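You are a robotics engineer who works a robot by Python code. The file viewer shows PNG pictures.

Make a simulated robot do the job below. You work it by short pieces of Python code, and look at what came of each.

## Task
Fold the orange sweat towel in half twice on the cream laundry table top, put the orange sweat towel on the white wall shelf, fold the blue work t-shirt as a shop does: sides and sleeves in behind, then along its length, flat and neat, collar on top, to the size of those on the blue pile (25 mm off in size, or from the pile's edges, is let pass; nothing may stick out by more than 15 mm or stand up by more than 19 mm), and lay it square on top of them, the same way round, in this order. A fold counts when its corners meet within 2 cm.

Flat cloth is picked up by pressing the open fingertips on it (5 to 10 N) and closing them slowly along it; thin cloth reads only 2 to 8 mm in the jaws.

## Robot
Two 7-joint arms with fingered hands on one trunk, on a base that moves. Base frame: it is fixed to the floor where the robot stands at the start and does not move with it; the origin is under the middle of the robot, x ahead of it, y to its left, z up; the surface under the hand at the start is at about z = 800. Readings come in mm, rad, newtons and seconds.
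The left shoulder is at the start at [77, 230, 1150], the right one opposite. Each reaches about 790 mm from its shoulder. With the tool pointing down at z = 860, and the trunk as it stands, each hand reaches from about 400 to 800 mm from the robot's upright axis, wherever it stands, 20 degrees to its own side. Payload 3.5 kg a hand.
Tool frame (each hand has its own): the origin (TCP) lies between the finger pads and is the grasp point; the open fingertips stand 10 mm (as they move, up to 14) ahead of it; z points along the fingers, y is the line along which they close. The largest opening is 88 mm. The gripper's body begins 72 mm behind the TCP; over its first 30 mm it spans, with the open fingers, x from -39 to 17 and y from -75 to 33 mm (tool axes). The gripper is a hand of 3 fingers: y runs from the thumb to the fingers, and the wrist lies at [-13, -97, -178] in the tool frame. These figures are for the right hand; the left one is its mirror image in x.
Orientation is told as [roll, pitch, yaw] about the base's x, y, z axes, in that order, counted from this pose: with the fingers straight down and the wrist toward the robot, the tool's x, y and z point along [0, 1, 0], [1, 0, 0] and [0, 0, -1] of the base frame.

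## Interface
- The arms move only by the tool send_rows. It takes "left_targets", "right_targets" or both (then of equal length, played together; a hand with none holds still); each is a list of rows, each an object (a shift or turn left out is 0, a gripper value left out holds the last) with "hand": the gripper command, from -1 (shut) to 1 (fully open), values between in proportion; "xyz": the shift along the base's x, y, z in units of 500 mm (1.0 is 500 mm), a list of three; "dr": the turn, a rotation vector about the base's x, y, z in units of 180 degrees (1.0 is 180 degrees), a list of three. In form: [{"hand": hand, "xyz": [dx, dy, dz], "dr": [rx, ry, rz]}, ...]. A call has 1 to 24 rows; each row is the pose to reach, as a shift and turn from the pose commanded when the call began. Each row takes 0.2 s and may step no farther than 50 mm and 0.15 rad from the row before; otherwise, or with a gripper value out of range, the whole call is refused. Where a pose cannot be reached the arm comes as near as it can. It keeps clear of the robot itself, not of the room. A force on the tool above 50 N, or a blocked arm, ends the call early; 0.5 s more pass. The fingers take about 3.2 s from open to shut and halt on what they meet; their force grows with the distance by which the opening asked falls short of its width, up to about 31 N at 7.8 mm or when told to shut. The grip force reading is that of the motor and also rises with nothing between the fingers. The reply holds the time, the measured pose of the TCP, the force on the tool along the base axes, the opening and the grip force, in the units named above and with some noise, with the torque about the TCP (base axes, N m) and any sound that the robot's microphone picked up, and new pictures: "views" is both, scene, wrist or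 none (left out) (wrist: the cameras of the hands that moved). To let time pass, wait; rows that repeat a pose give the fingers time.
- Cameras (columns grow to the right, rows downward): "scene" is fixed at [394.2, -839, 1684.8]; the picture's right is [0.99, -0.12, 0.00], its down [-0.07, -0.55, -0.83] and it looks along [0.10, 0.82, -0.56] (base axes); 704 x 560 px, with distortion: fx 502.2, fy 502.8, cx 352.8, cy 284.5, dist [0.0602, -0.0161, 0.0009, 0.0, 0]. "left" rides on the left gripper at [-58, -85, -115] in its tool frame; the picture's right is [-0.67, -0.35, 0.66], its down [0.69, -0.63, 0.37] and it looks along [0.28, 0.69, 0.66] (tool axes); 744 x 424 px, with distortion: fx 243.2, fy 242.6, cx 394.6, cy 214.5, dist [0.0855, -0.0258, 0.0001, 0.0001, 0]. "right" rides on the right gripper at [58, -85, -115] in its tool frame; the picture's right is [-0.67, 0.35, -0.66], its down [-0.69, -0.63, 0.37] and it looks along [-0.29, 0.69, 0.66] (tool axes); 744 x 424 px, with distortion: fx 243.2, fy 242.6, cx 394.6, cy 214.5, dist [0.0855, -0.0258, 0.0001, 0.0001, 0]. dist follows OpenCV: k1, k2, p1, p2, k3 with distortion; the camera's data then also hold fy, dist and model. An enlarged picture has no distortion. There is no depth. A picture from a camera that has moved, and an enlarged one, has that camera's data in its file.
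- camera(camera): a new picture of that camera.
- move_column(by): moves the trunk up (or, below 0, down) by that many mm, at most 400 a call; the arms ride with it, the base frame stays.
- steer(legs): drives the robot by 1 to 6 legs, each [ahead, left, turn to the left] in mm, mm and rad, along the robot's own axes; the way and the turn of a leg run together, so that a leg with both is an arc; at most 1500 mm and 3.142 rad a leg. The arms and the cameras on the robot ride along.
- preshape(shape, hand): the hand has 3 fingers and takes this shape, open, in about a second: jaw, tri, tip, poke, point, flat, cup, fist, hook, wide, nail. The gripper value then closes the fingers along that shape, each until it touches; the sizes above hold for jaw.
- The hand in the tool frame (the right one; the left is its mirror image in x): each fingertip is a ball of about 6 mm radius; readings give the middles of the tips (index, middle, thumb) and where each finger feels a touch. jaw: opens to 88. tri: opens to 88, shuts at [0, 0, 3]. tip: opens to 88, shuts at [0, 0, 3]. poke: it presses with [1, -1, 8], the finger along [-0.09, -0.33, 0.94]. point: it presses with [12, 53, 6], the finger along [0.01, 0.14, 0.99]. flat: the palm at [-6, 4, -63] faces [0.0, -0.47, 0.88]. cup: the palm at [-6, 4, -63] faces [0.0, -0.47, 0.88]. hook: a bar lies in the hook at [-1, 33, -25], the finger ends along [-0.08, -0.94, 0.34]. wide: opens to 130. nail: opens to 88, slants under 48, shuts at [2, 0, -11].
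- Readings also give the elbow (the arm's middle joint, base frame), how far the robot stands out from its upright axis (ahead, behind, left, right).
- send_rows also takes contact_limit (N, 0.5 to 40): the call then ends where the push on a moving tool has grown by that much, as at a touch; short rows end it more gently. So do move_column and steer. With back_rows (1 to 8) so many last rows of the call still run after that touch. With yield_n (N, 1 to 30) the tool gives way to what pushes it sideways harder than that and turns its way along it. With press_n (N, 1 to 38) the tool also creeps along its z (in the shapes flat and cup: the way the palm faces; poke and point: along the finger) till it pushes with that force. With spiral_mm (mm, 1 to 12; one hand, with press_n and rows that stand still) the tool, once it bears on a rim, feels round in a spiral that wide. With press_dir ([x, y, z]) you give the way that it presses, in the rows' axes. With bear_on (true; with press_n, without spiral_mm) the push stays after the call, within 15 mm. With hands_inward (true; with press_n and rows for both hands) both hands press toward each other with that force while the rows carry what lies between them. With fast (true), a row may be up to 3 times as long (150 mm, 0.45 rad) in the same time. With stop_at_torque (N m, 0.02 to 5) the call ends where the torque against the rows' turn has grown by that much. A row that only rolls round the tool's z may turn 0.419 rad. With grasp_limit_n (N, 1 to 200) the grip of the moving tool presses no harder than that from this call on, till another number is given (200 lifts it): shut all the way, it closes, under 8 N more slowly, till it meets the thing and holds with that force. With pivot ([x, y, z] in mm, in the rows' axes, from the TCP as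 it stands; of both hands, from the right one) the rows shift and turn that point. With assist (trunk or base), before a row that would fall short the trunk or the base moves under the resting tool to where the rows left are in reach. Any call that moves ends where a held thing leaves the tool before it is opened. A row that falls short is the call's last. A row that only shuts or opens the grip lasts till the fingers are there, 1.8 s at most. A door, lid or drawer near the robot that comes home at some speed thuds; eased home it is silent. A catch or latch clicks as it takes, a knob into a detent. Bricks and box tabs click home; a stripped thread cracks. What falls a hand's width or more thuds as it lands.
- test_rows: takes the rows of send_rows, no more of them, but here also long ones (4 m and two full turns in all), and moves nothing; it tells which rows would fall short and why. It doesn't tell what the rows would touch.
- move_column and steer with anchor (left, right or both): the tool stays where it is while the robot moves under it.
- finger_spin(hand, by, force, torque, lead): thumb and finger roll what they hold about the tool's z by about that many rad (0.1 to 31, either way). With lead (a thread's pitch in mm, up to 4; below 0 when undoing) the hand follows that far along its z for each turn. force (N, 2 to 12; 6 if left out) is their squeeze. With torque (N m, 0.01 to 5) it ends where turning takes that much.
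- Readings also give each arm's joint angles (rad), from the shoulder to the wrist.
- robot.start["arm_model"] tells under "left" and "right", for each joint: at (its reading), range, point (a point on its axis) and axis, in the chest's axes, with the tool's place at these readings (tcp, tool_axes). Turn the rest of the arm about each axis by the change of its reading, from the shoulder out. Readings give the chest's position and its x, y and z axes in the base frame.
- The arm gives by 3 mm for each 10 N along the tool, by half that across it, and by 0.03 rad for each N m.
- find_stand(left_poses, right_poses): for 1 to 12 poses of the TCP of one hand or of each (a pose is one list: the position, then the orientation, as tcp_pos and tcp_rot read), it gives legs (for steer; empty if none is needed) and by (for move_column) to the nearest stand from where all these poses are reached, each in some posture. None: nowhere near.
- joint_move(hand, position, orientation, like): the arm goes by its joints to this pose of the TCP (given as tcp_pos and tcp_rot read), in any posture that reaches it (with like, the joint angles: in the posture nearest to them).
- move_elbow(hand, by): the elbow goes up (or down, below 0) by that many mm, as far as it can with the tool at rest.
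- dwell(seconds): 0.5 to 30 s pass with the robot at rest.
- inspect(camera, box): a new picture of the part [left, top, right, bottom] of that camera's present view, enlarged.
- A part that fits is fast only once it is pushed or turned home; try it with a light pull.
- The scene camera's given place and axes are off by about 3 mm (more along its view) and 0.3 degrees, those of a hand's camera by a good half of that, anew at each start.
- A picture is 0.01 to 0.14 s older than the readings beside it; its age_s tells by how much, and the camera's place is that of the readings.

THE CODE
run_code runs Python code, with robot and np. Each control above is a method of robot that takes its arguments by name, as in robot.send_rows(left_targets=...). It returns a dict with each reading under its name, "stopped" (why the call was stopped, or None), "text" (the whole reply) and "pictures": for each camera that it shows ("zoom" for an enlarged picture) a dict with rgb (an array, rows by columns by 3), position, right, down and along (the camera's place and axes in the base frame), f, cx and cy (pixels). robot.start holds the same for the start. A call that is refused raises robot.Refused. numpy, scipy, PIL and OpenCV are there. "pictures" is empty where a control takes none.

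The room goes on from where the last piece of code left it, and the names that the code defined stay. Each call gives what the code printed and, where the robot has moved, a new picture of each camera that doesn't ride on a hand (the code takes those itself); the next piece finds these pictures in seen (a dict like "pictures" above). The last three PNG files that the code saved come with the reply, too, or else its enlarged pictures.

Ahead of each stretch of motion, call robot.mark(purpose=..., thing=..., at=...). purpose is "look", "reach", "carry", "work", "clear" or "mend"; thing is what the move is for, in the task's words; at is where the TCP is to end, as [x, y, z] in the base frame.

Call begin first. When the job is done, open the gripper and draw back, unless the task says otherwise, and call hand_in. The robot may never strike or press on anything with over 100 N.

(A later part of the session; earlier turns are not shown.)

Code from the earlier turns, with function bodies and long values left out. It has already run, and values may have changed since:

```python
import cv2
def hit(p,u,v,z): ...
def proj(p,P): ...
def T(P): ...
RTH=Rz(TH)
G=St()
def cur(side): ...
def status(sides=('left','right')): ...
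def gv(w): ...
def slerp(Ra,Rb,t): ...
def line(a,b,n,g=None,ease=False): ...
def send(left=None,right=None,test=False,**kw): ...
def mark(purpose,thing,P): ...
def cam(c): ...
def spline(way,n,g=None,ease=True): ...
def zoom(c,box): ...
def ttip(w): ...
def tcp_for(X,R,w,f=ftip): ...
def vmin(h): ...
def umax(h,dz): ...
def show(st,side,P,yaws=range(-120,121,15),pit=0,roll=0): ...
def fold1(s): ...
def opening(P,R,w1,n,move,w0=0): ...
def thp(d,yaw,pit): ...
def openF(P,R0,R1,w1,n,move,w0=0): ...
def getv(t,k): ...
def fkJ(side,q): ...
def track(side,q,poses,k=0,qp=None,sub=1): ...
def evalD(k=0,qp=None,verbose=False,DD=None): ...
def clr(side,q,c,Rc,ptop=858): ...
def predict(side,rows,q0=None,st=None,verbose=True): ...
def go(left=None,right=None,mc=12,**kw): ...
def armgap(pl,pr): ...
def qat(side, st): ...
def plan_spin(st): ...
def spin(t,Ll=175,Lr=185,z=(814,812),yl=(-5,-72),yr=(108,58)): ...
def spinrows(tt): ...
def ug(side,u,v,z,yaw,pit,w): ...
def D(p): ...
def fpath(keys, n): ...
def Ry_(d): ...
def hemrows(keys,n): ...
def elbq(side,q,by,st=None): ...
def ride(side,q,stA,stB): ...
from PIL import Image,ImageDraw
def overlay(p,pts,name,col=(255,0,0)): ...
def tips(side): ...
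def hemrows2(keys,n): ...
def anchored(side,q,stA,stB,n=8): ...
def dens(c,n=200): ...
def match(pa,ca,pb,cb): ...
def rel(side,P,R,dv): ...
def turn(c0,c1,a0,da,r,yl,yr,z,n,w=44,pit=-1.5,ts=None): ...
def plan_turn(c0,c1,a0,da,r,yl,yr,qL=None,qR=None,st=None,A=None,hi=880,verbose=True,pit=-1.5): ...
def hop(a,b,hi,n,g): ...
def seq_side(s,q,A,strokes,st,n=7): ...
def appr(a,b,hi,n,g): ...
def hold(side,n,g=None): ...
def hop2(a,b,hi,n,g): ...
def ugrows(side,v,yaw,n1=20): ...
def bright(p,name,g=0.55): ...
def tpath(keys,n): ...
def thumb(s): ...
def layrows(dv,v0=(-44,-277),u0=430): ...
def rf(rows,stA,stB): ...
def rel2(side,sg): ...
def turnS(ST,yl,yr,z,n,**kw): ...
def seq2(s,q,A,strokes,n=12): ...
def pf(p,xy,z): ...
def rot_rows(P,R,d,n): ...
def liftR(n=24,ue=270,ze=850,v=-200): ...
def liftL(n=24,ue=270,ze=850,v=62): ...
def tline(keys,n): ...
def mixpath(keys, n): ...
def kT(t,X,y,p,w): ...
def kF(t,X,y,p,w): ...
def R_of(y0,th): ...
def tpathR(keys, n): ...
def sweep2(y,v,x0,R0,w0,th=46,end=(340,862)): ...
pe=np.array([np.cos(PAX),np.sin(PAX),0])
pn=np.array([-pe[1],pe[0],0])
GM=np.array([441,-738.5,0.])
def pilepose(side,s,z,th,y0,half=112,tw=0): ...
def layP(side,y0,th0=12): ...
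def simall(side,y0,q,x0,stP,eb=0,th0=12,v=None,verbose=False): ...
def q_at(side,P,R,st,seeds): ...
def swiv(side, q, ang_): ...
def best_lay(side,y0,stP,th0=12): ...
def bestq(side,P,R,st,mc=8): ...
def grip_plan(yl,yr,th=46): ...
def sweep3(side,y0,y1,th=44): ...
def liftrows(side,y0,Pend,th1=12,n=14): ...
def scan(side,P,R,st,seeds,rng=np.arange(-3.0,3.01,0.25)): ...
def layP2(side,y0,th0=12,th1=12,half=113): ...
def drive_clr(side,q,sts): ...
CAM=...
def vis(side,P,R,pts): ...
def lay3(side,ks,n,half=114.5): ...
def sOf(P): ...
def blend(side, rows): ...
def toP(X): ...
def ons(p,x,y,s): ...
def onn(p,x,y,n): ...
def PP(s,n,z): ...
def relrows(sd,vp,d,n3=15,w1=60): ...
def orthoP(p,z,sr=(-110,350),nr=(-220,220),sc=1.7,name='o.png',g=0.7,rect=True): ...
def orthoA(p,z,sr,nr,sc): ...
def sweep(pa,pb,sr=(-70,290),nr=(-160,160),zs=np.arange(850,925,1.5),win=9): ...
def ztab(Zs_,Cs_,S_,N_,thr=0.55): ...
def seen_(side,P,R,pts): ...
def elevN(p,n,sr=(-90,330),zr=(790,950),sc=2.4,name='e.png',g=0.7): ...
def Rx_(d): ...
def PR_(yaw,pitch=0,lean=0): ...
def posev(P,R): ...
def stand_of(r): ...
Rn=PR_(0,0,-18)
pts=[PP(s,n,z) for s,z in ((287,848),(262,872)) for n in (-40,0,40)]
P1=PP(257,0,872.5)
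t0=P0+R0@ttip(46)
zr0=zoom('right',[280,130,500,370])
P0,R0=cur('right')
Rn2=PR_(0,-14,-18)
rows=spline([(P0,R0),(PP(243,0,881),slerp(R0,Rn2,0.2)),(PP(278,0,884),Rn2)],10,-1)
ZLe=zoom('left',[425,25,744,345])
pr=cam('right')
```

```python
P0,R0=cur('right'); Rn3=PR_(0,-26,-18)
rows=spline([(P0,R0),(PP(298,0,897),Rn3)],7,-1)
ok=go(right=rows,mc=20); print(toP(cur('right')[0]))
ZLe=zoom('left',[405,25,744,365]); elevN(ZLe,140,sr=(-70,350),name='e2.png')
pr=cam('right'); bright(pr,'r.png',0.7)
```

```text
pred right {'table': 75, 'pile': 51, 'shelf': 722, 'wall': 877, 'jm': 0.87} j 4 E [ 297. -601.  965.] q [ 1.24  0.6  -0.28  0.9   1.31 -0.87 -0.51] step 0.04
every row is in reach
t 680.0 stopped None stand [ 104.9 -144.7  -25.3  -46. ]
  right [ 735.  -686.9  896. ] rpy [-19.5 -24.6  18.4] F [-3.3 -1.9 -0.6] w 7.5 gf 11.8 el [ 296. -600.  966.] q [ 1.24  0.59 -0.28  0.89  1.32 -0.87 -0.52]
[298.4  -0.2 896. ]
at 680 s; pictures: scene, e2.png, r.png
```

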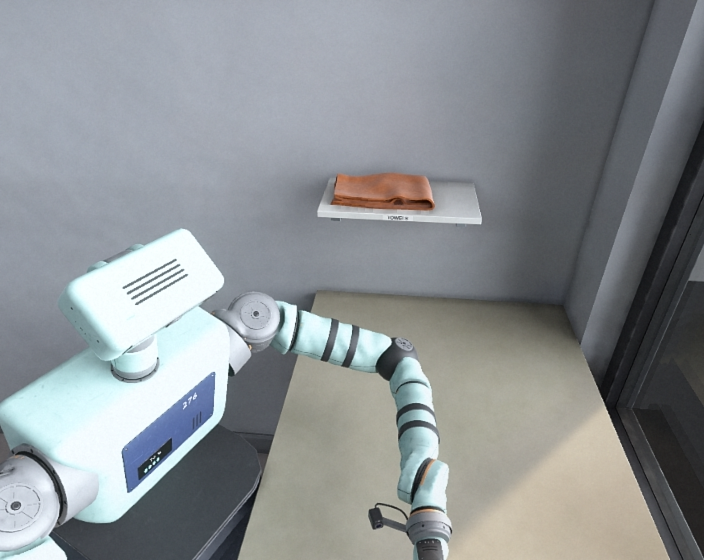

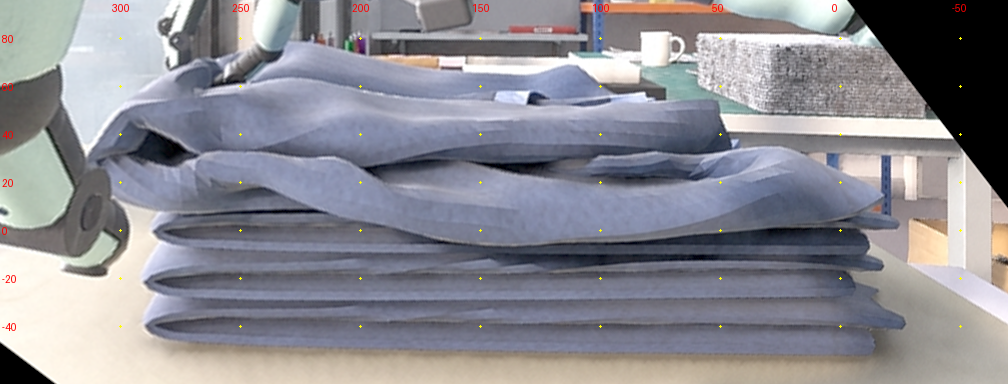

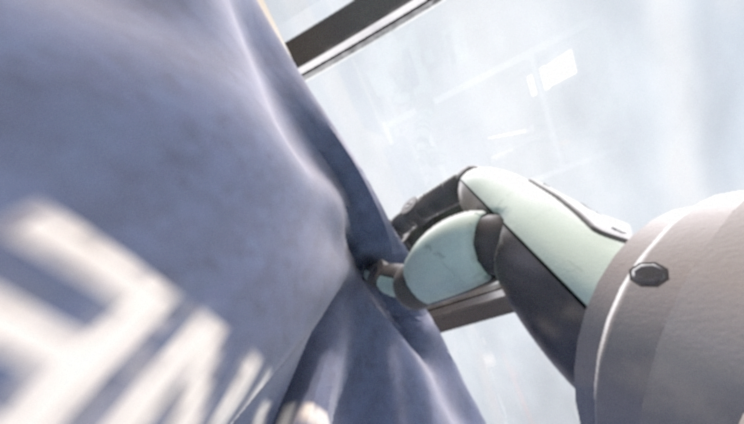

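```python
tg2=[PP(s,n,875) for s in (-15,30,80) for n in (-165,-100,-40,40,100,165)]+[PP(s,n,870) for s in (150,220) for n in (-160,160)]
res=[]
for s_ in (-40,0,40):
  for n_ in (-120,-80,-40,0):
    for yw in (10,25,40):
      for pt in (0,15,25):
        P_,R_=PP(s_,n_,1000),PR_(yw,pt); w=P_+R_@np.array([-13,-97,-178.])
        if np.linalg.norm(w-np.array([75,-396,1064]))<615: res.append((sum(seen_('right',P_,R_,tg2)),s_,n_,yw,pt))
res.sort(reverse=True); print(res[:12],len(tg2))
```

```text
[(20, 40, -40, 40, 15), (20, 0, -40, 40, 15), (19, 40, 0, 40, 25), (19, 40, -40, 40, 25), (19, 40, -120, 10, 0), (19, 0, 0, 40, 15), (19, 0, -80, 40, 0), (19, 0, -120, 10, 0), (18, 40, 0, 25, 25), (18, 40, -40, 40, 0), (18, 40, -40, 25, 25), (18, 40, -40, 10, 15)] 22
at 680 s; pictures: none, as the robot has not moved
```

```python
P0,R0=cur('right'); vp=(PP(10,-45,1000),PR_(38,12))
rows=[(PP(298,0,890),R0,-1),(PP(298,0,885),R0,gv(12)),(PP(298,0,885),R0,gv(20)),(PP(298,0,886),R0,gv(28)),(PP(298,0,890),R0,gv(34))]
rows+=spline([(PP(298,0,890),R0),(PP(285,0,935),PR_(0,-20,-15)),(PP(190,-15,985),PR_(15,-8,-8)),vp],19,gv(40))
mark('clear','blue work t-shirt',vp[0])
ok=go(right=rows,mc=20)
ZLe=zoom('left',[405,25,744,365]); elevN(ZLe,140,sr=(-70,350),name='e2.png')
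pr=cam('right'); bright(pr,'r.png',0.7); orthoP(pr,872,name='o.png'); print(toP(T(pr['position']))); PR2=pr
```

```text
pred right {'table': 71, 'pile': 46, 'shelf': 721, 'wall': 876, 'jm': 0.36} j 6 E [ 215. -680. 1076.] q [ 1.4   1.11 -0.35  0.89  2.46 -2.5  -0.18] step 0.11
every row is in reach
t 686.4 stopped None stand [ 104.9 -144.7  -25.3  -46. ]
  right [ 459.1 -781.1 1000.6] rpy [ 0.1 11.9 48.4] F [-0.8 -3.2  0.4] w 39.6 gf 0.0 el [ 214. -678. 1077.] q [ 1.4   1.1  -0.35  0.88  2.46 -2.5  -0.19]
[ -71.4  -36.1 1131. ]
at 686 s; pictures: scene, e2.png, r.png, o.png
```

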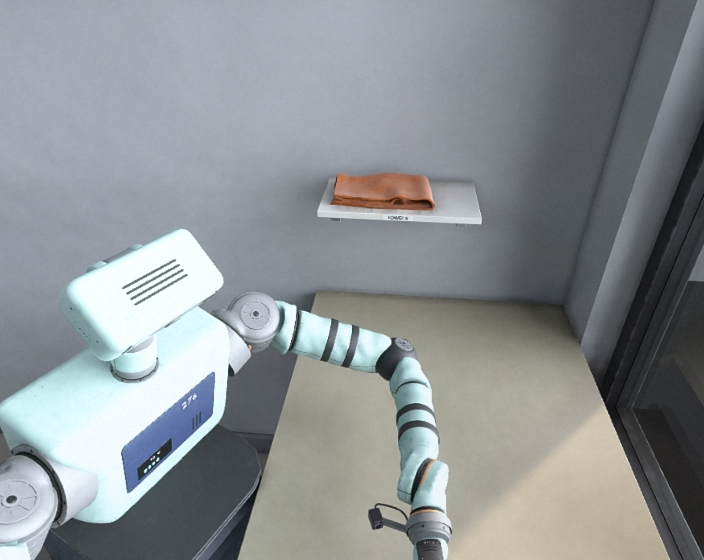

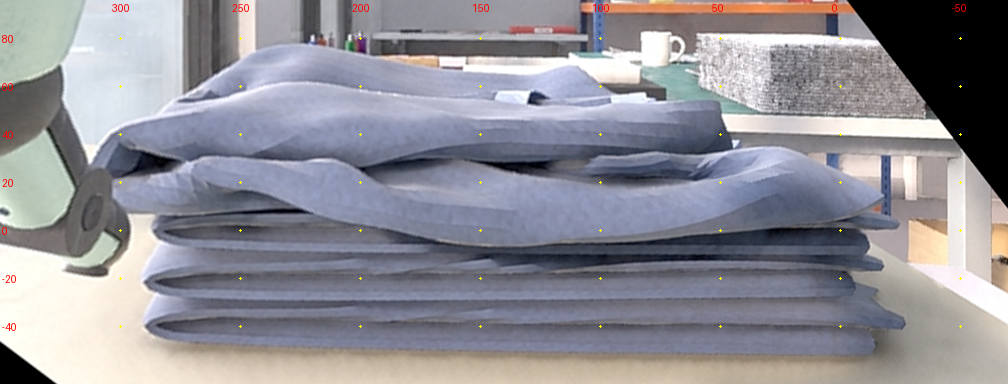

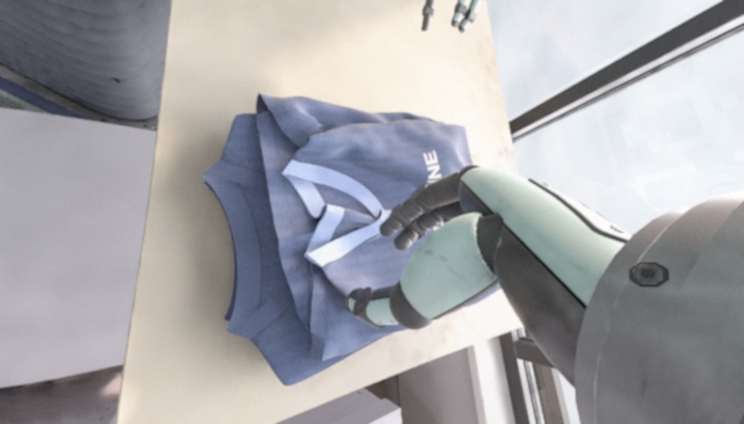

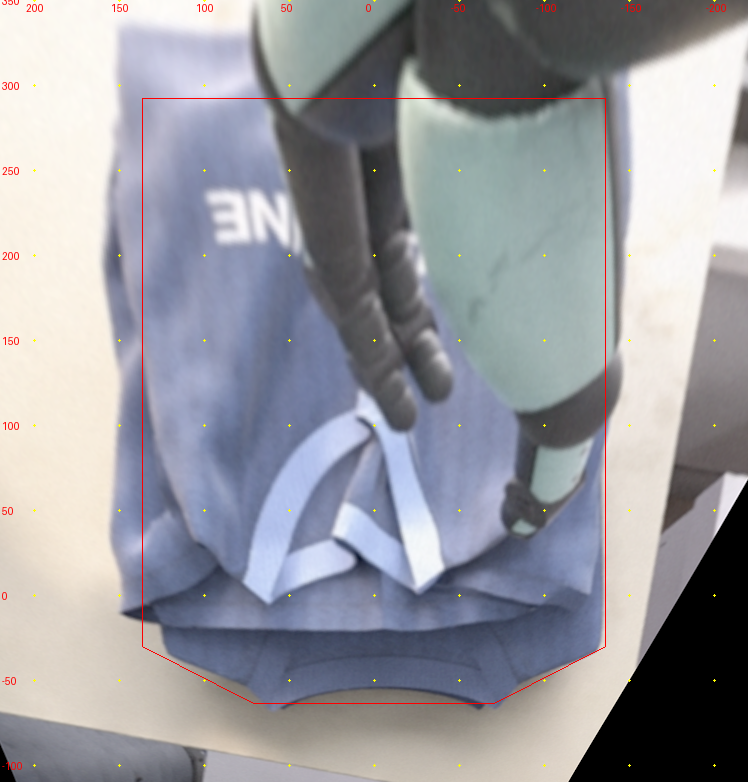

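```python
P0,R0=cur('right'); Rf=PR_(0,-64)
rows=spline([(P0,R0),(PP(-25,30,975),slerp(R0,Rf,0.5)),(PP(-48,112,903),Rf)],16,gv(40))
mark('reach','blue work t-shirt',rows[-1][0])
ok=go(right=rows,mc=20)
pr=cam('right'); bright(pr,'r.png',0.7); print(toP(T(pr['position']))); PR3=pr
ZLe=zoom('left',[600,25,744,190]); bright(ZLe,'l.png',0.6)
```

```text
pred right {'table': 119, 'pile': 146, 'shelf': 723, 'wall': 873, 'jm': 0.39} j 5 E [  56. -455.  768.] q [ 0.18  0.15  0.78  2.09  2.14 -1.41 -0.63] step 0.13
every row is in reach
t 690.7 stopped None stand [ 104.9 -144.7  -25.3  -46. ]
  right [ 374.5 -636.4  903.5] rpy [  0.1 -63.6   9.9] F [ 0.5 -3.2 -2. ] w 39.6 gf 0.2 el [  53. -457.  768.] q [ 0.18  0.16  0.77  2.09  2.14 -1.4  -0.64]
[-188.1  170.6  878.3]
at 691 s; pictures: scene, r.png, l.png
```

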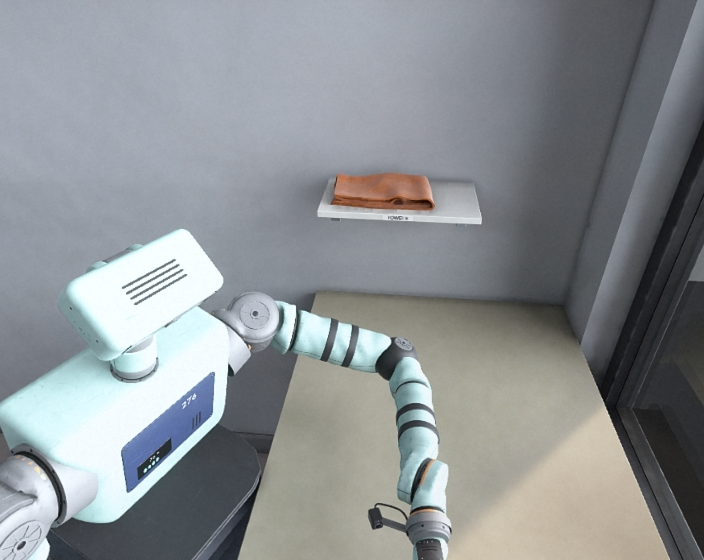

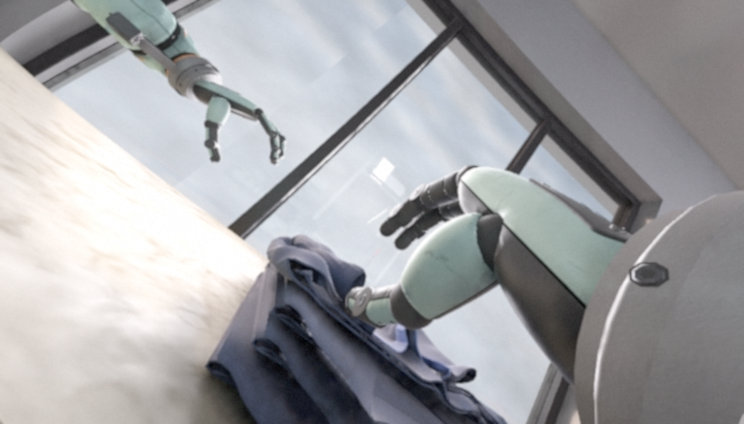

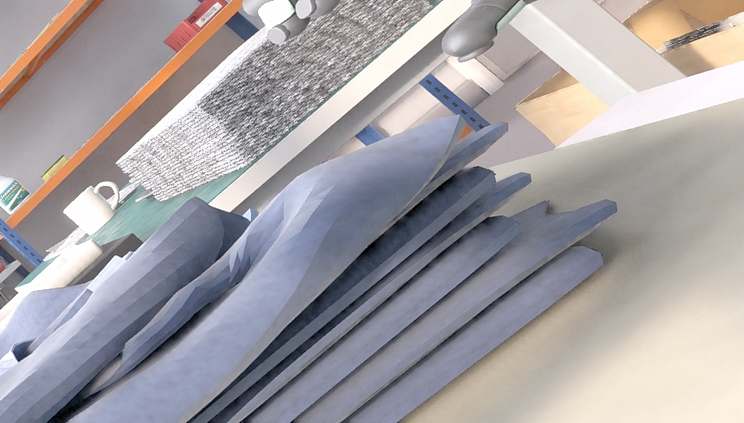

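```python
def elevS(p,s,nr=(-180,190),zr=(800,950),sc=2.8,name='e.png',g=0.6):
    N=np.arange(nr[1],nr[0],-1/sc); Z=np.arange(zr[1],zr[0],-1/sc); ZZ,NN=np.meshgrid(Z,N,indexing='ij')
    X=GM[None,:]+NN.reshape(-1,1)*pn+s*pe+ZZ.reshape(-1,1)*np.array([0,0,1]); uv=proj(p,X@RTH.T).astype('float32')
    im=cv2.remap(np.array(p['rgb']).astype('uint8'),uv[:,0].reshape(NN.shape),uv[:,1].reshape(NN.shape),cv2.INTER_CUBIC)
    I=Image.fromarray((255*(im/255.)**g).astype('uint8')); d=ImageDraw.Draw(I); f=lambda n,z:((nr[1]-n)*sc,(zr[1]-z)*sc)
    st=20 if sc>4 else 50
    for n in range(-200,201,st):
        for z in range(814,950,20):
            x,y=f(n,z); d.ellipse([x-1,y-1,x+1,y+1],fill=(255,255,0))
        d.text((f(n,0)[0]-8,2),str(n),fill=(255,0,0))
    for z in range(814,950,20): d.text((2,f(0,z)[1]-5),str(z-854),fill=(255,0,0))
    I.save(name)
zr=zoom('right',[220,220,440,390]); elevS(zr,-5,nr=(20,190),zr=(820,930),sc=6,name='e.png')
zr2=zoom('right',[240,220,540,424]); elevS(zr2,-5,name='e1.png')
```

```text
at 691 s; pictures: e.png, e1.png
```

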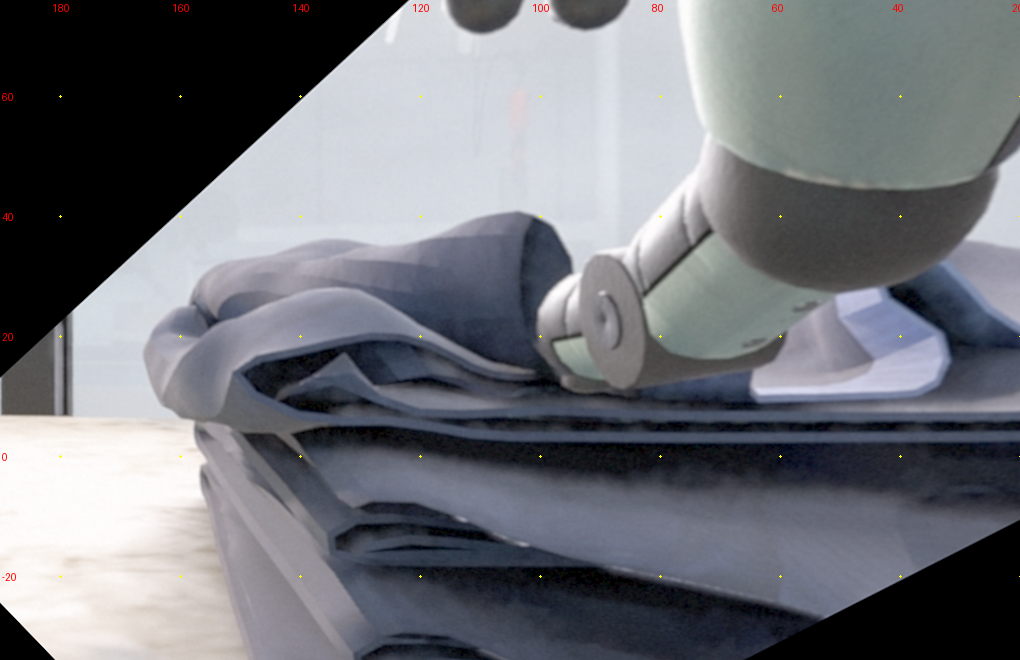

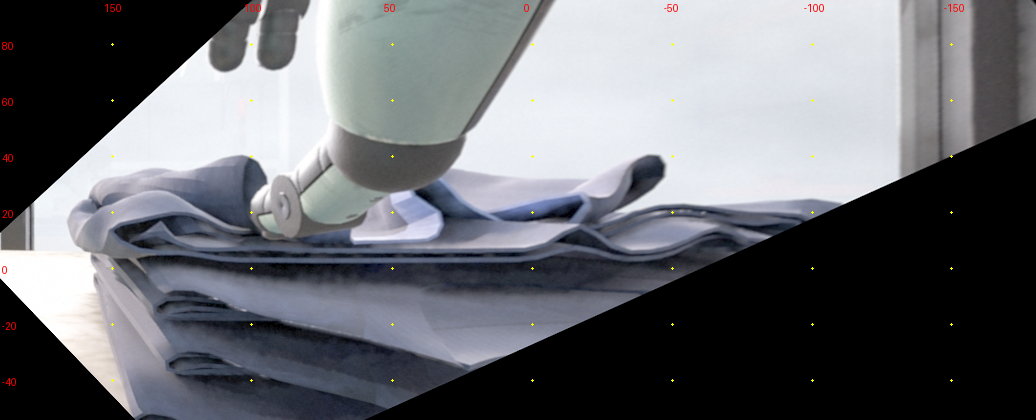

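```python
P0,R0=cur('right'); Rt=PR_(0,-32); t0=P0+R0@ttip(40)
rows=tpathR([(0,t0,R0,40),(0.55,PP(-8,121,897),slerp(R0,Rt,0.75),40),(0.8,PP(13,122,888),Rt,40),(1,PP(15,122,874),Rt,40)],11)
mark('reach','blue work t-shirt',rows[-1][0])
ok=go(right=rows,mc=20); print(toP(thumb('right')))
mark('work','blue work t-shirt',rows[-1][0]+PP(-13,-46,0)-GM)
send(right=hold('right',6),press_n=7,press_dir=[0,0,-1]); status(['right']); print(toP(thumb('right')))
pr=cam('right'); bright(pr,'r.png',0.7)
ZLe=zoom('left',[405,25,744,365]); elevN(ZLe,140,sr=(-70,350),name='e2.png')
```

```text
pred right {'table': 97, 'pile': 98, 'shelf': 726, 'wall': 872, 'jm': 0.31} j 4 E [  85. -558.  807.] q [ 0.36  0.49  0.39  2.14  1.56 -1.5   0.03] step 0.11
every row is in reach
t 693.2 stopped None stand [ 104.9 -144.7  -25.3  -46. ]
  right [ 455.4 -612.3  889.4] rpy [ -0.2 -32.5   9.7] F [-0.9 -3.7  0.1] w 39.6 gf 0.1 el [  69. -567.  814.] q [ 0.33  0.55  0.36  2.14  1.54 -1.4   0.02]
[ 15.2 121.8 873.7]
t 694.9 stopped None stand [ 104.9 -144.7  -25.3  -46. ]
  right [ 454.  -612.   886.3] rpy [ -0.3 -32.3   9.8] F [-1.3 -2.   7.7] w 39.3 gf 0.1 el [  68. -565.  813.] q [ 0.32  0.55  0.36  2.14  1.54 -1.39  0.01]
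[ 13.9 122.4 870.7]
at 695 s; pictures: scene, r.png, e2.png
```

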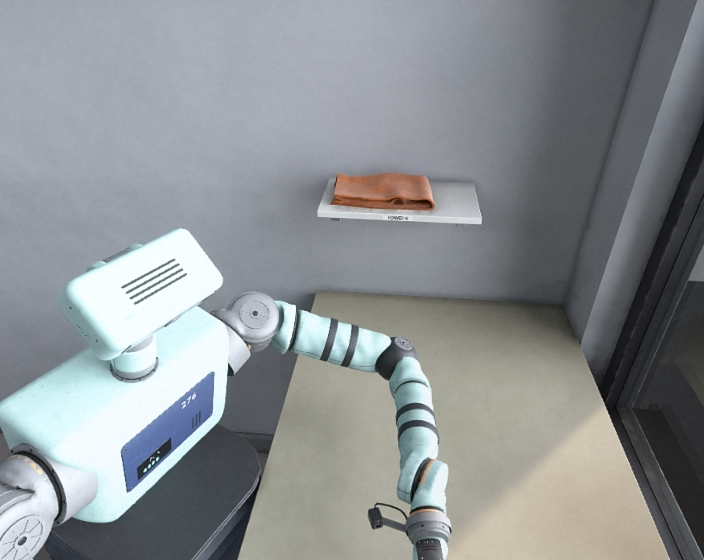

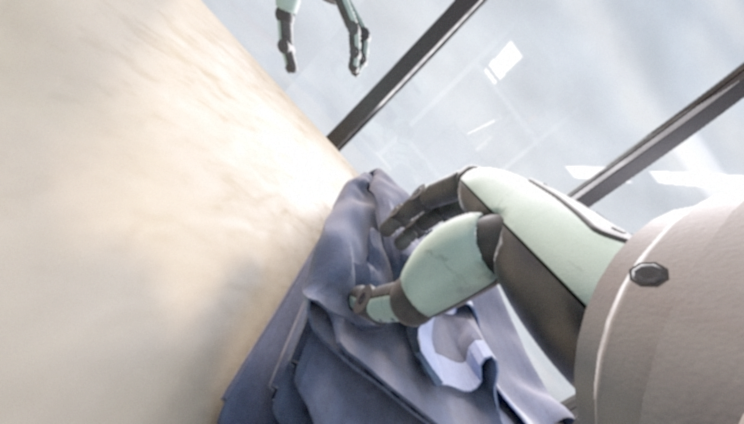

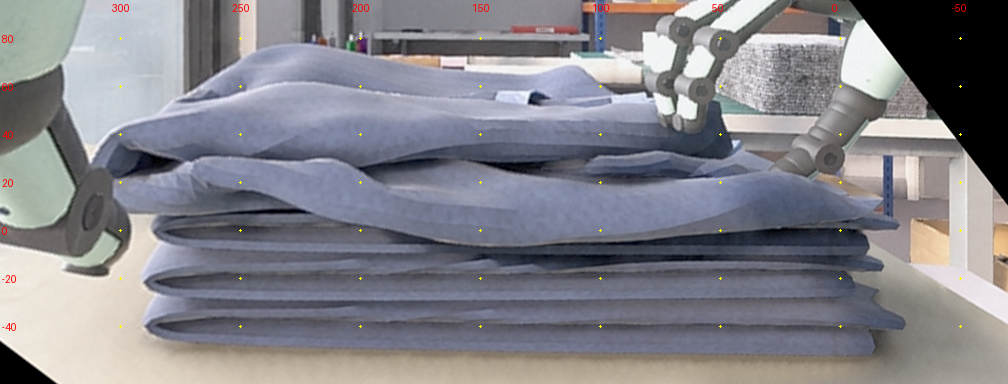

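```python
P0,R0=cur('right'); t0=P0+R0@ttip(40); Rt2=PR_(0,-47); z0=t0[2]
rows=tpathR([(0,t0,R0,40),(0.3,PP(12,116,z0),Rt2,58),(1,PP(2,76,z0),Rt2,58)],18)
ok=go(right=rows,mc=20,press_n=7,press_dir=[0,0,-1]); print(toP(thumb('right')))
pr=cam('right'); bright(pr,'r.png',0.7)
ZLe=zoom('left',[405,25,744,365]); elevN(ZLe,140,sr=(-70,350),name='e2.png')
zr=zoom('right',[220,150,520,400]); bright(zr,'a.png',0.6)
```

```text
pred right {'table': 86, 'pile': 89, 'shelf': 726, 'wall': 873, 'jm': 0.38} j 4 E [  72. -547.  801.] q [ 0.32  0.46  0.52  1.97  1.78 -1.26 -0.38] step 0.08
every row is in reach
t 699.0 stopped None stand [ 104.9 -144.7  -25.3  -46. ]
  right [ 452.7 -657.7  894.3] rpy [  0.6 -46.8   9.7] F [0.1 3.9 9. ] w 58.2 gf 0.1 el [  67. -548.  802.] q [ 0.3   0.47  0.5   1.96  1.78 -1.24 -0.4 ]
[  2.7  77.7 867.1]
at 699 s; pictures: scene, r.png, e2.png, a.png
```

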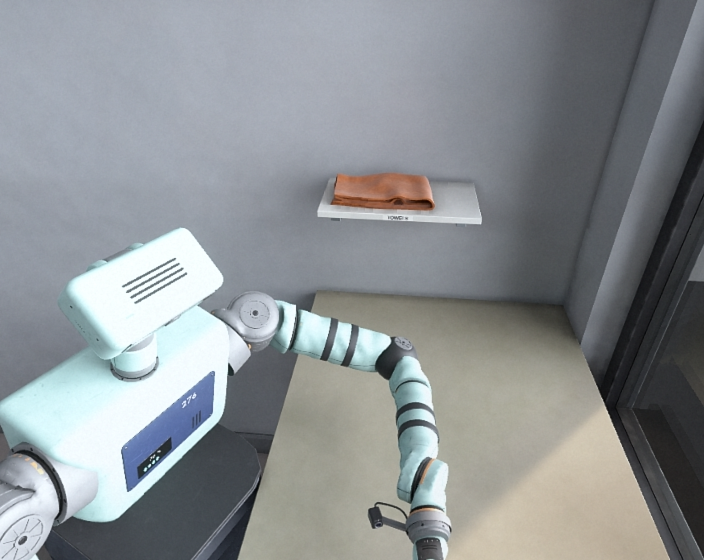

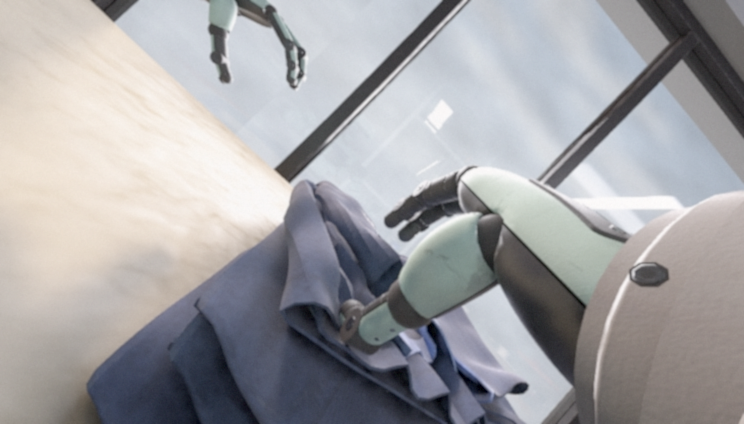

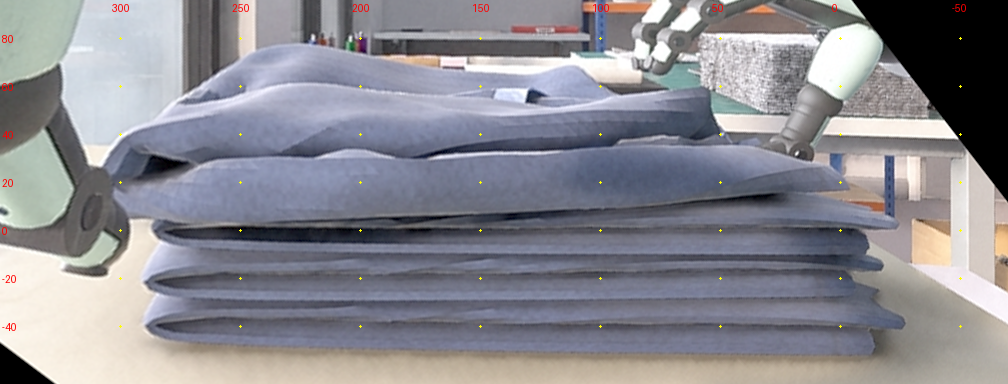

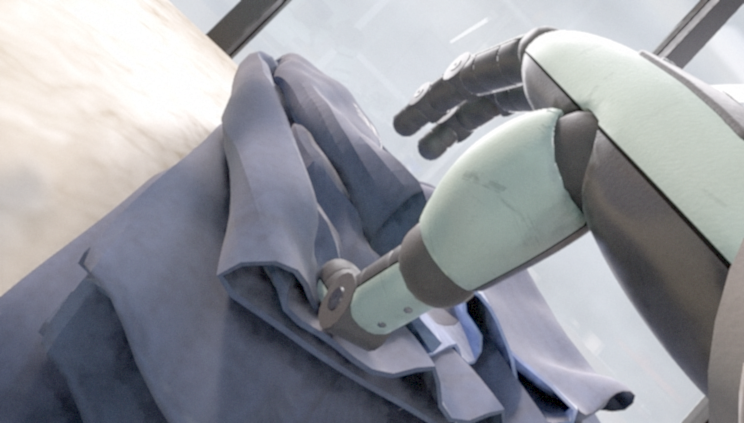

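```python
print(toP(T(zr['position'])))
print('hem corner',toP(T(hit(zr,220,275,864))),' tube',[toP(T(hit(zr,x,y,866))) for x,y in ((228,200),(222,128),(232,80))])
print('pile corner',toP(T(hit(zr,85,265,852))))
elevS(zr,-5,nr=(-20,170),zr=(820,930),sc=5.3,name='e.png'); orthoP(zr,866,name='o.png')
```

```text
[-116.2  135.6  911.6]
hem corner [-28.2 114.5 864. ]  tube [array([  0.2, 120.5, 866. ]), array([ 49.9, 134.4, 866. ]), array([137. , 148.3, 866. ])]
pile corner [-30.  134.9 852. ]
at 699 s; pictures: e.png, o.png
```

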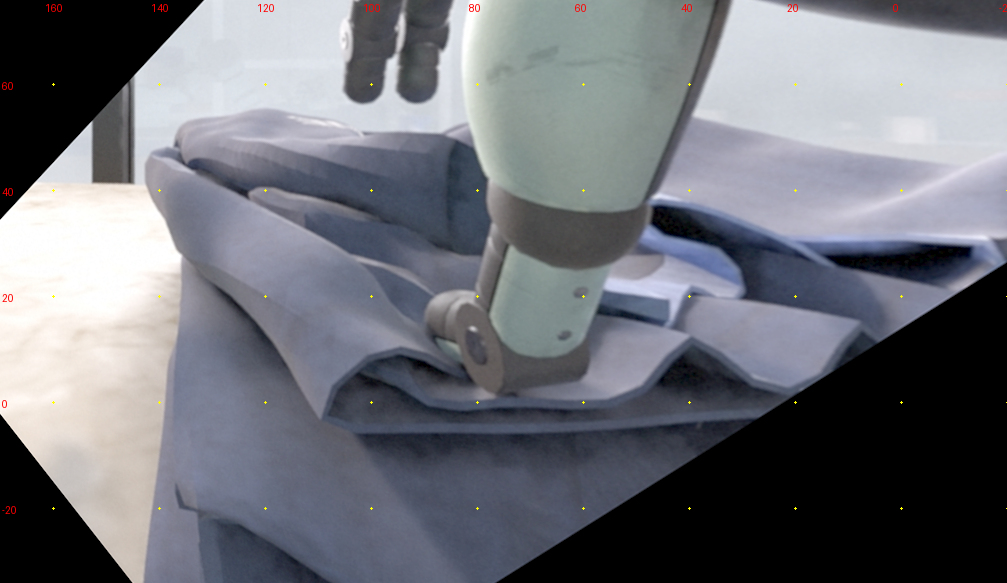

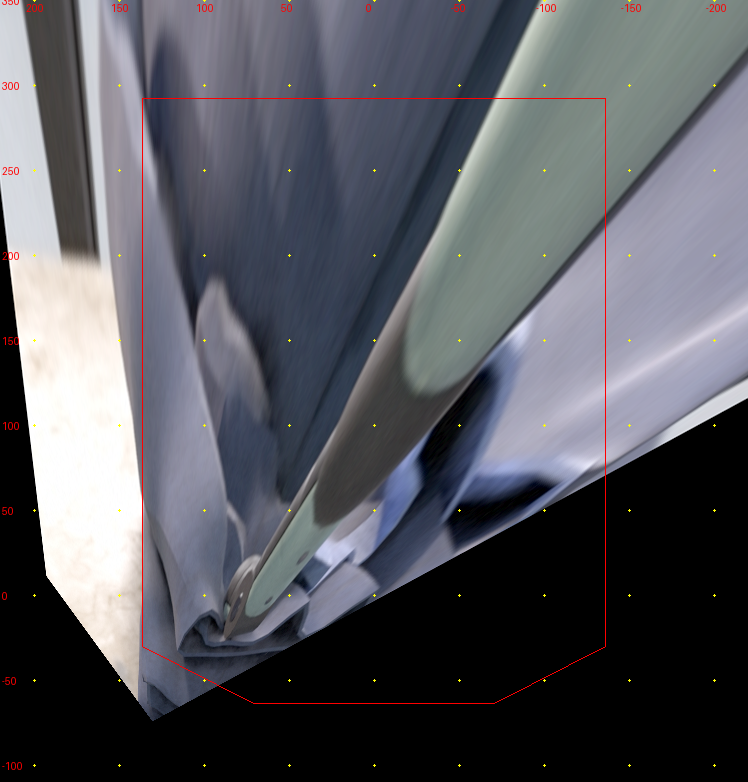

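```python
S_R=np.array([75,-396,1064.])
for vp in [(PP(-20,-205,950),PR_(-8,-25)),(PP(-10,-190,945),PR_(0,-25)),(PP(-20,-190,940),PR_(5,-35))]:
    print(round(np.linalg.norm(vp[0]+vp[1]@np.array([-13,-97,-178.])-S_R)),toP(vp[0]+vp[1]@CAM['right'][0]),seen_('right',*vp,[PP(s,-150,868) for s in (-10,60,130,200,280)]+[PP(20,-90,870),PP(45,-105,895)]),vis('right',*vp,[PP(-10,-150,868),PP(280,-150,868),PP(20,-40,870)]))
```

```text
608 [-136.3 -130.1 1018.3] [True, True, True, True, True, True, True] [(230, 274), (320, 149), (64, 129)]
617 [-135.6 -132.  1013.3] [True, True, True, True, True, True, True] [(253, 287), (347, 172), (127, 145)]
629 [-160.1 -144.   985.4] [True, True, True, True, True, True, True] [(259, 284), (340, 200), (147, 151)]
at 699 s; pictures: none, as the robot has not moved
```

```python
P0,R0=cur('right'); vp=(PP(-10,-190,948),PR_(-2,-25))
rows=spline([(P0,R0),(P0+np.array([0,0,26])-pe*4,R0),(PP(-8,20,962),slerp(R0,vp[1],0.5)),(PP(-12,-110,962),vp[1]),vp],18,gv(58))
mark('reach','blue work t-shirt',vp[0])
ok=go(right=rows,mc=20)
PR4=cam('right'); bright(PR4,'r.png',0.7); orthoP(PR4,868,name='o.png'); print(toP(T(PR4['position'])))
ZLe=zoom('left',[405,25,744,365]); elevN(ZLe,140,sr=(-70,350),name='e2.png')
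```

```text
pred right {'table': 97, 'pile': 104, 'shelf': 720, 'wall': 872, 'jm': 0.05} j 4 E [ 205. -681. 1088.] q [ 1.42  1.1   0.22  0.09  1.84 -1.69 -0.92] step 0.32
right hand would fall short: row 18 (row 18: the arm is stretched; short by 12.0 mm and 0.0 rad; the last pose is in reach with the trunk moved by -50.0 mm; with assist the robot looks for a place from which the rows are in reach)
NOT SENT
[-116.2  135.6  911.6]
at 699 s; pictures: scene, r.png, o.png, e2.png
```

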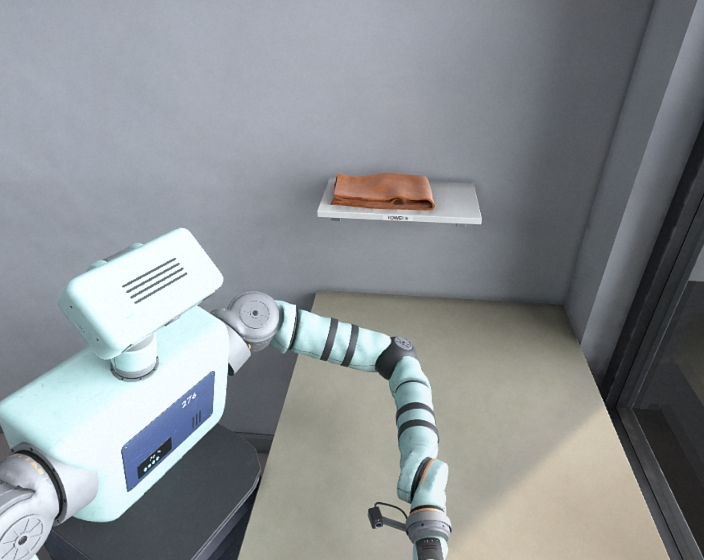

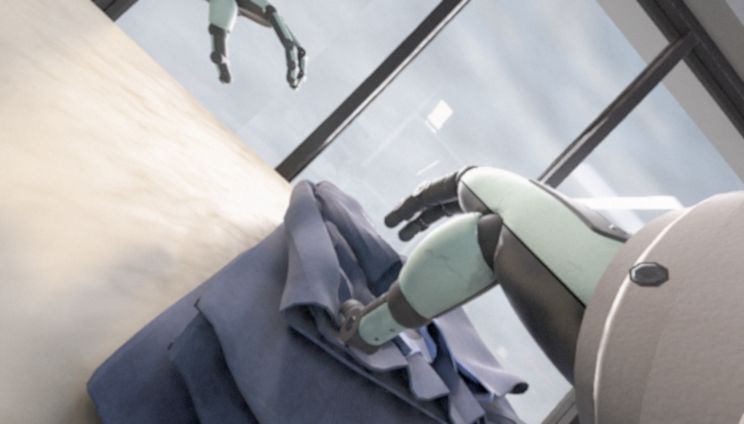

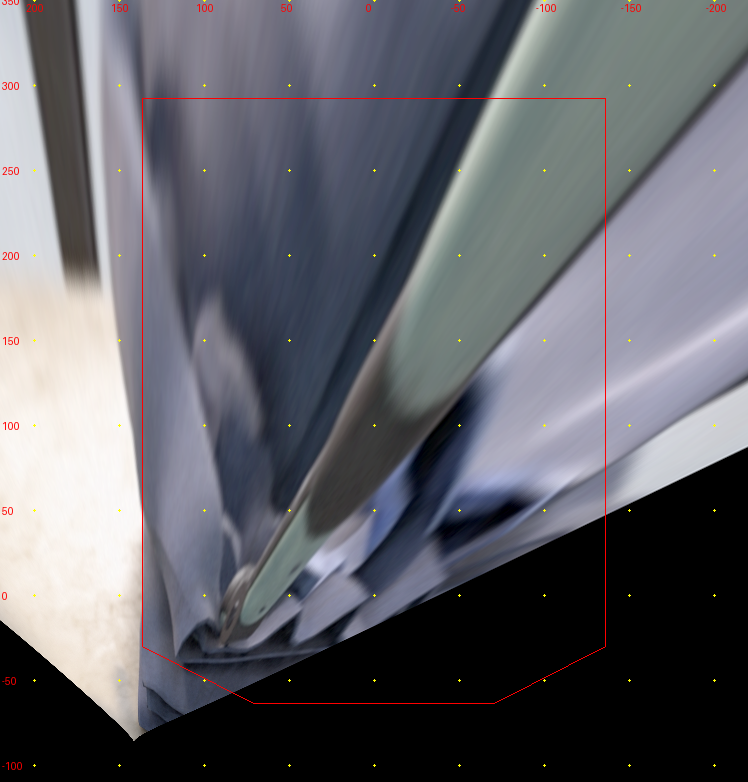

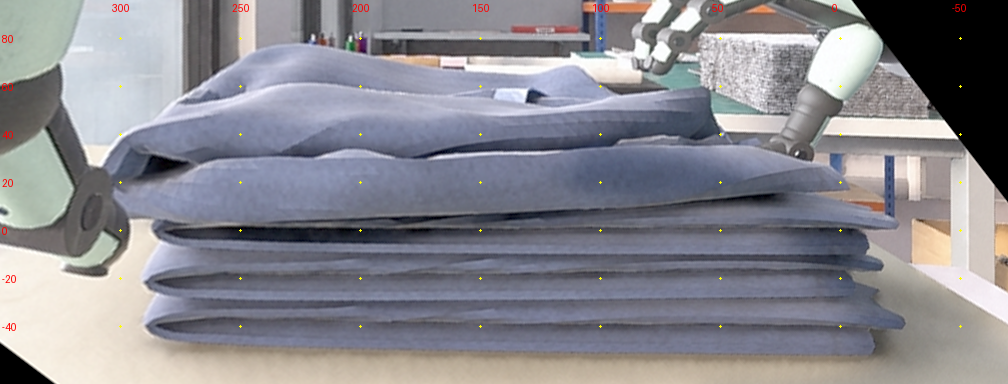

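```python
P0,R0=cur('right'); vp=(PP(-22,-182,950),PR_(-8,-25))
rows=spline([(P0,R0),(P0+np.array([0,0,28])-pe*4,R0),(PP(-8,20,964),slerp(R0,vp[1],0.5)),(PP(-16,-105,962),vp[1]),vp],18,gv(58))
mark('reach','blue work t-shirt',vp[0])
ok=go(right=rows,mc=20)
PR4=cam('right'); bright(PR4,'r.png',0.7); orthoP(PR4,868,name='o.png'); print(toP(T(PR4['position'])))
ZLe=zoom('left',[405,25,744,365]); elevN(ZLe,140,sr=(-70,350),name='e2.png')
```

```text
pred right {'table': 97, 'pile': 104, 'shelf': 722, 'wall': 872, 'jm': 0.5} j 4 E [ 165. -686. 1008.] q [ 1.04  1.06  0.33  0.67  1.88 -1.61 -0.59] step 0.15
every row is in reach
t 703.3 stopped None stand [ 104.9 -144.7  -25.3  -46. ]
  right [ 451.1 -924.8  946.8] rpy [ -0.3 -25.3   2.3] F [-1.5 -2.5 -0.8] w 56.1 gf 0.2 el [ 165. -687. 1007.] q [ 1.04  1.06  0.34  0.67  1.88 -1.6  -0.61]
[-138.6 -109.8 1014.5]
at 703 s; pictures: scene, r.png, o.png, e2.png
```

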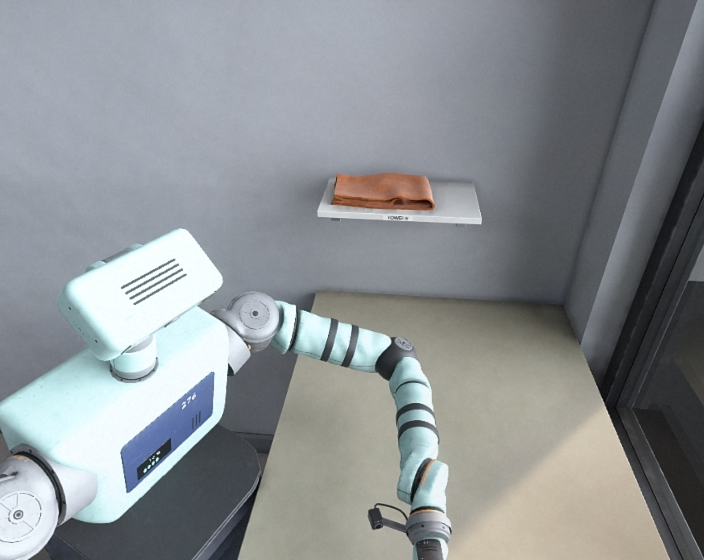

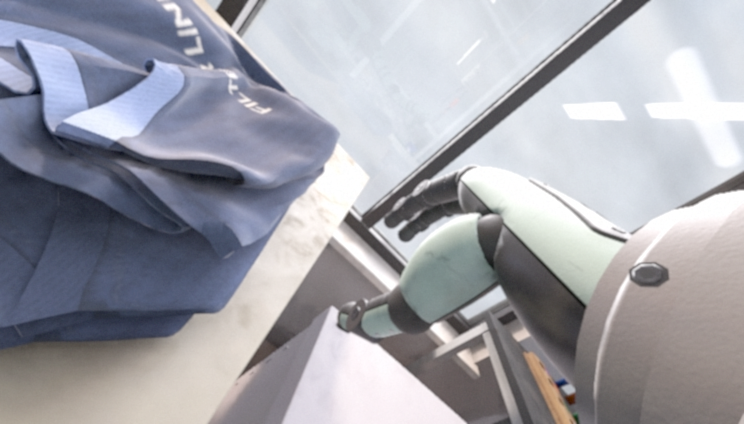

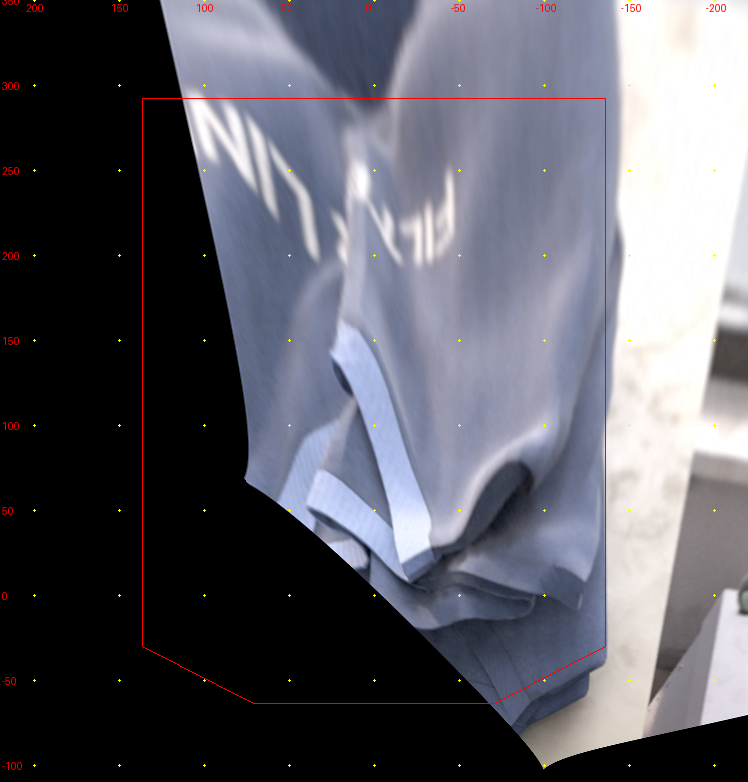

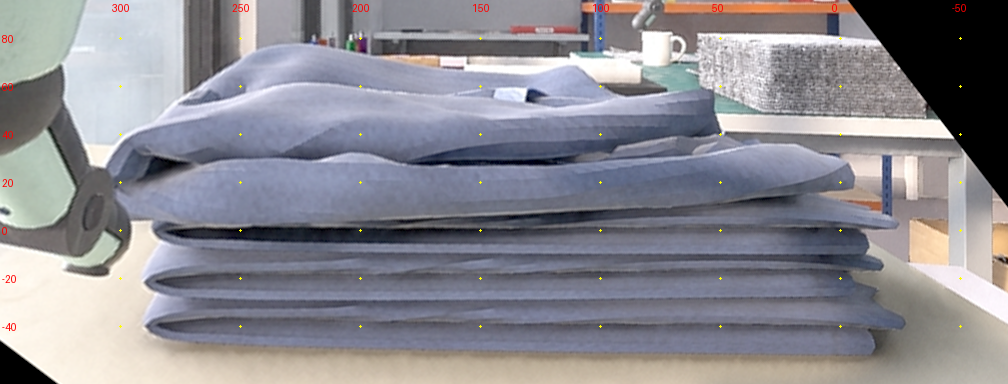

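```python
zr=zoom('right',[90,80,340,290]); bright(zr,'a.png',0.55); ZR4=zr
b=zoom('left',[620,30,744,150]); bright(b,'b.png',0.6); ZL6=b
```

```text
at 703 s; pictures: a.png, b.png
```

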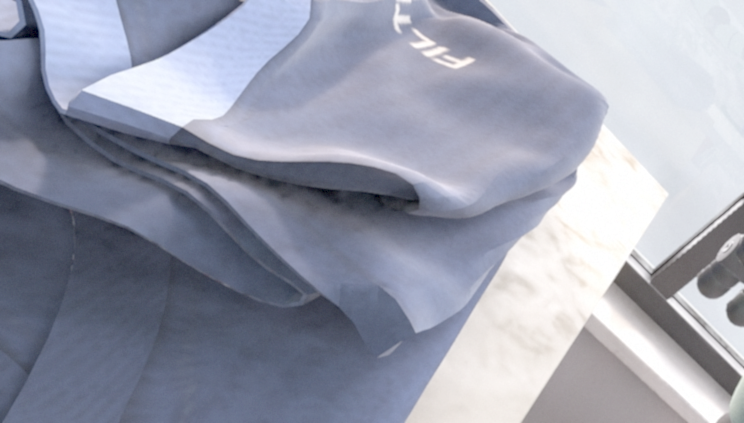

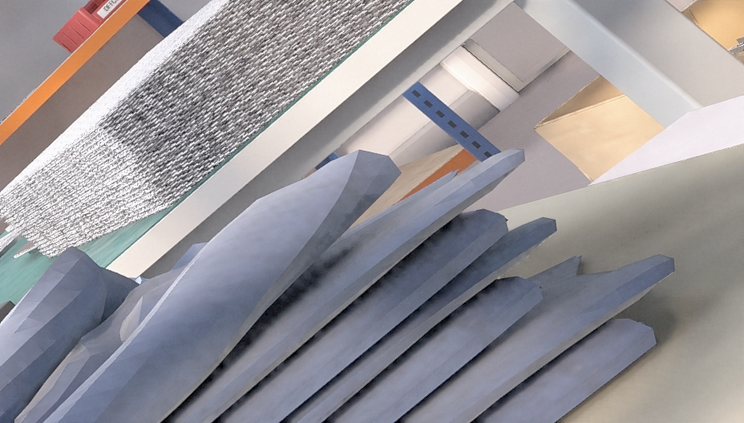

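```python
RgL=PR_(-62,-54); RgR=PR_(2,-58)
PL_,RL_=cur('left'); PR0,RR_=cur('right')
tL=PP(22,160,905); tR=PP(-2,-88,890)
endL=(tcp_for(tL,RgL,50,ttip),RgL); endR=(tcp_for(tR,RgR,50,ttip),RgR)
L=spline([(PL_,RL_),(PP(130,235,945),slerp(RL_,RgL,0.55)),endL],15,gv(50))
Rr=spline([(PR0,RR_),(PP(-22,-125,928),slerp(RR_,RgR,0.6)),endR],15,gv(50))
pL=predict('left',L); pR=predict('right',Rr); print(armgap(pL,pR))
fut=line(endL,(tcp_for(PP(60,85,882),RgL,50,ttip),RgL),4)+line((tcp_for(PP(60,85,882),RgL,8,ttip),RgL),(PP(0,118,895),RgL),5)
for eb in (0,40,80): 
    q1=elbq('left',np.array(G.last['left_joint angles']),eb); print(eb,end=' '); predict('left',L+fut,q1)
send(left=L+fut,test=True)
```

```text
pred left {'table': -68, 'pile': 165, 'shelf': 252, 'wall': 426, 'jm': -0.08} j 2 E [ 303. -165.  838.] q [ 0.7  -0.48 -0.72  1.5  -0.7  -0.87  0.96] step 0.21
 pred right {'table': 71, 'pile': 100, 'shelf': 725, 'wall': 876, 'jm': 0.64} j 5 E [ 145. -625.  871.] q [ 0.67  0.67  0.68  1.13  2.23 -1.52 -0.83] step 0.06
116.30401342675984
0  pred left {'table': -68, 'pile': 89, 'shelf': 252, 'wall': 426, 'jm': -0.15} j 2 E [ 288. -179.  850.] q [ 0.71 -0.55 -0.73  1.26 -0.96 -0.79  1.2 ] step 0.21
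40  pred left {'table': 46, 'pile': 89, 'shelf': 236, 'wall': 420, 'jm': 0.23} j 2 E [ 444. -206.  947.] q [ 1.45 -0.17 -1.36  1.29 -0.06 -1.5   2.05] step 0.15
80  pred left {'table': 46, 'pile': 89, 'shelf': 231, 'wall': 434, 'jm': 0.26} j 2 E [ 454. -226. 1009.] q [ 1.71 -0.14 -1.59  1.29  0.25 -1.62  2.35] step 0.3
every row is in reach
at 703 s; pictures: scene
```

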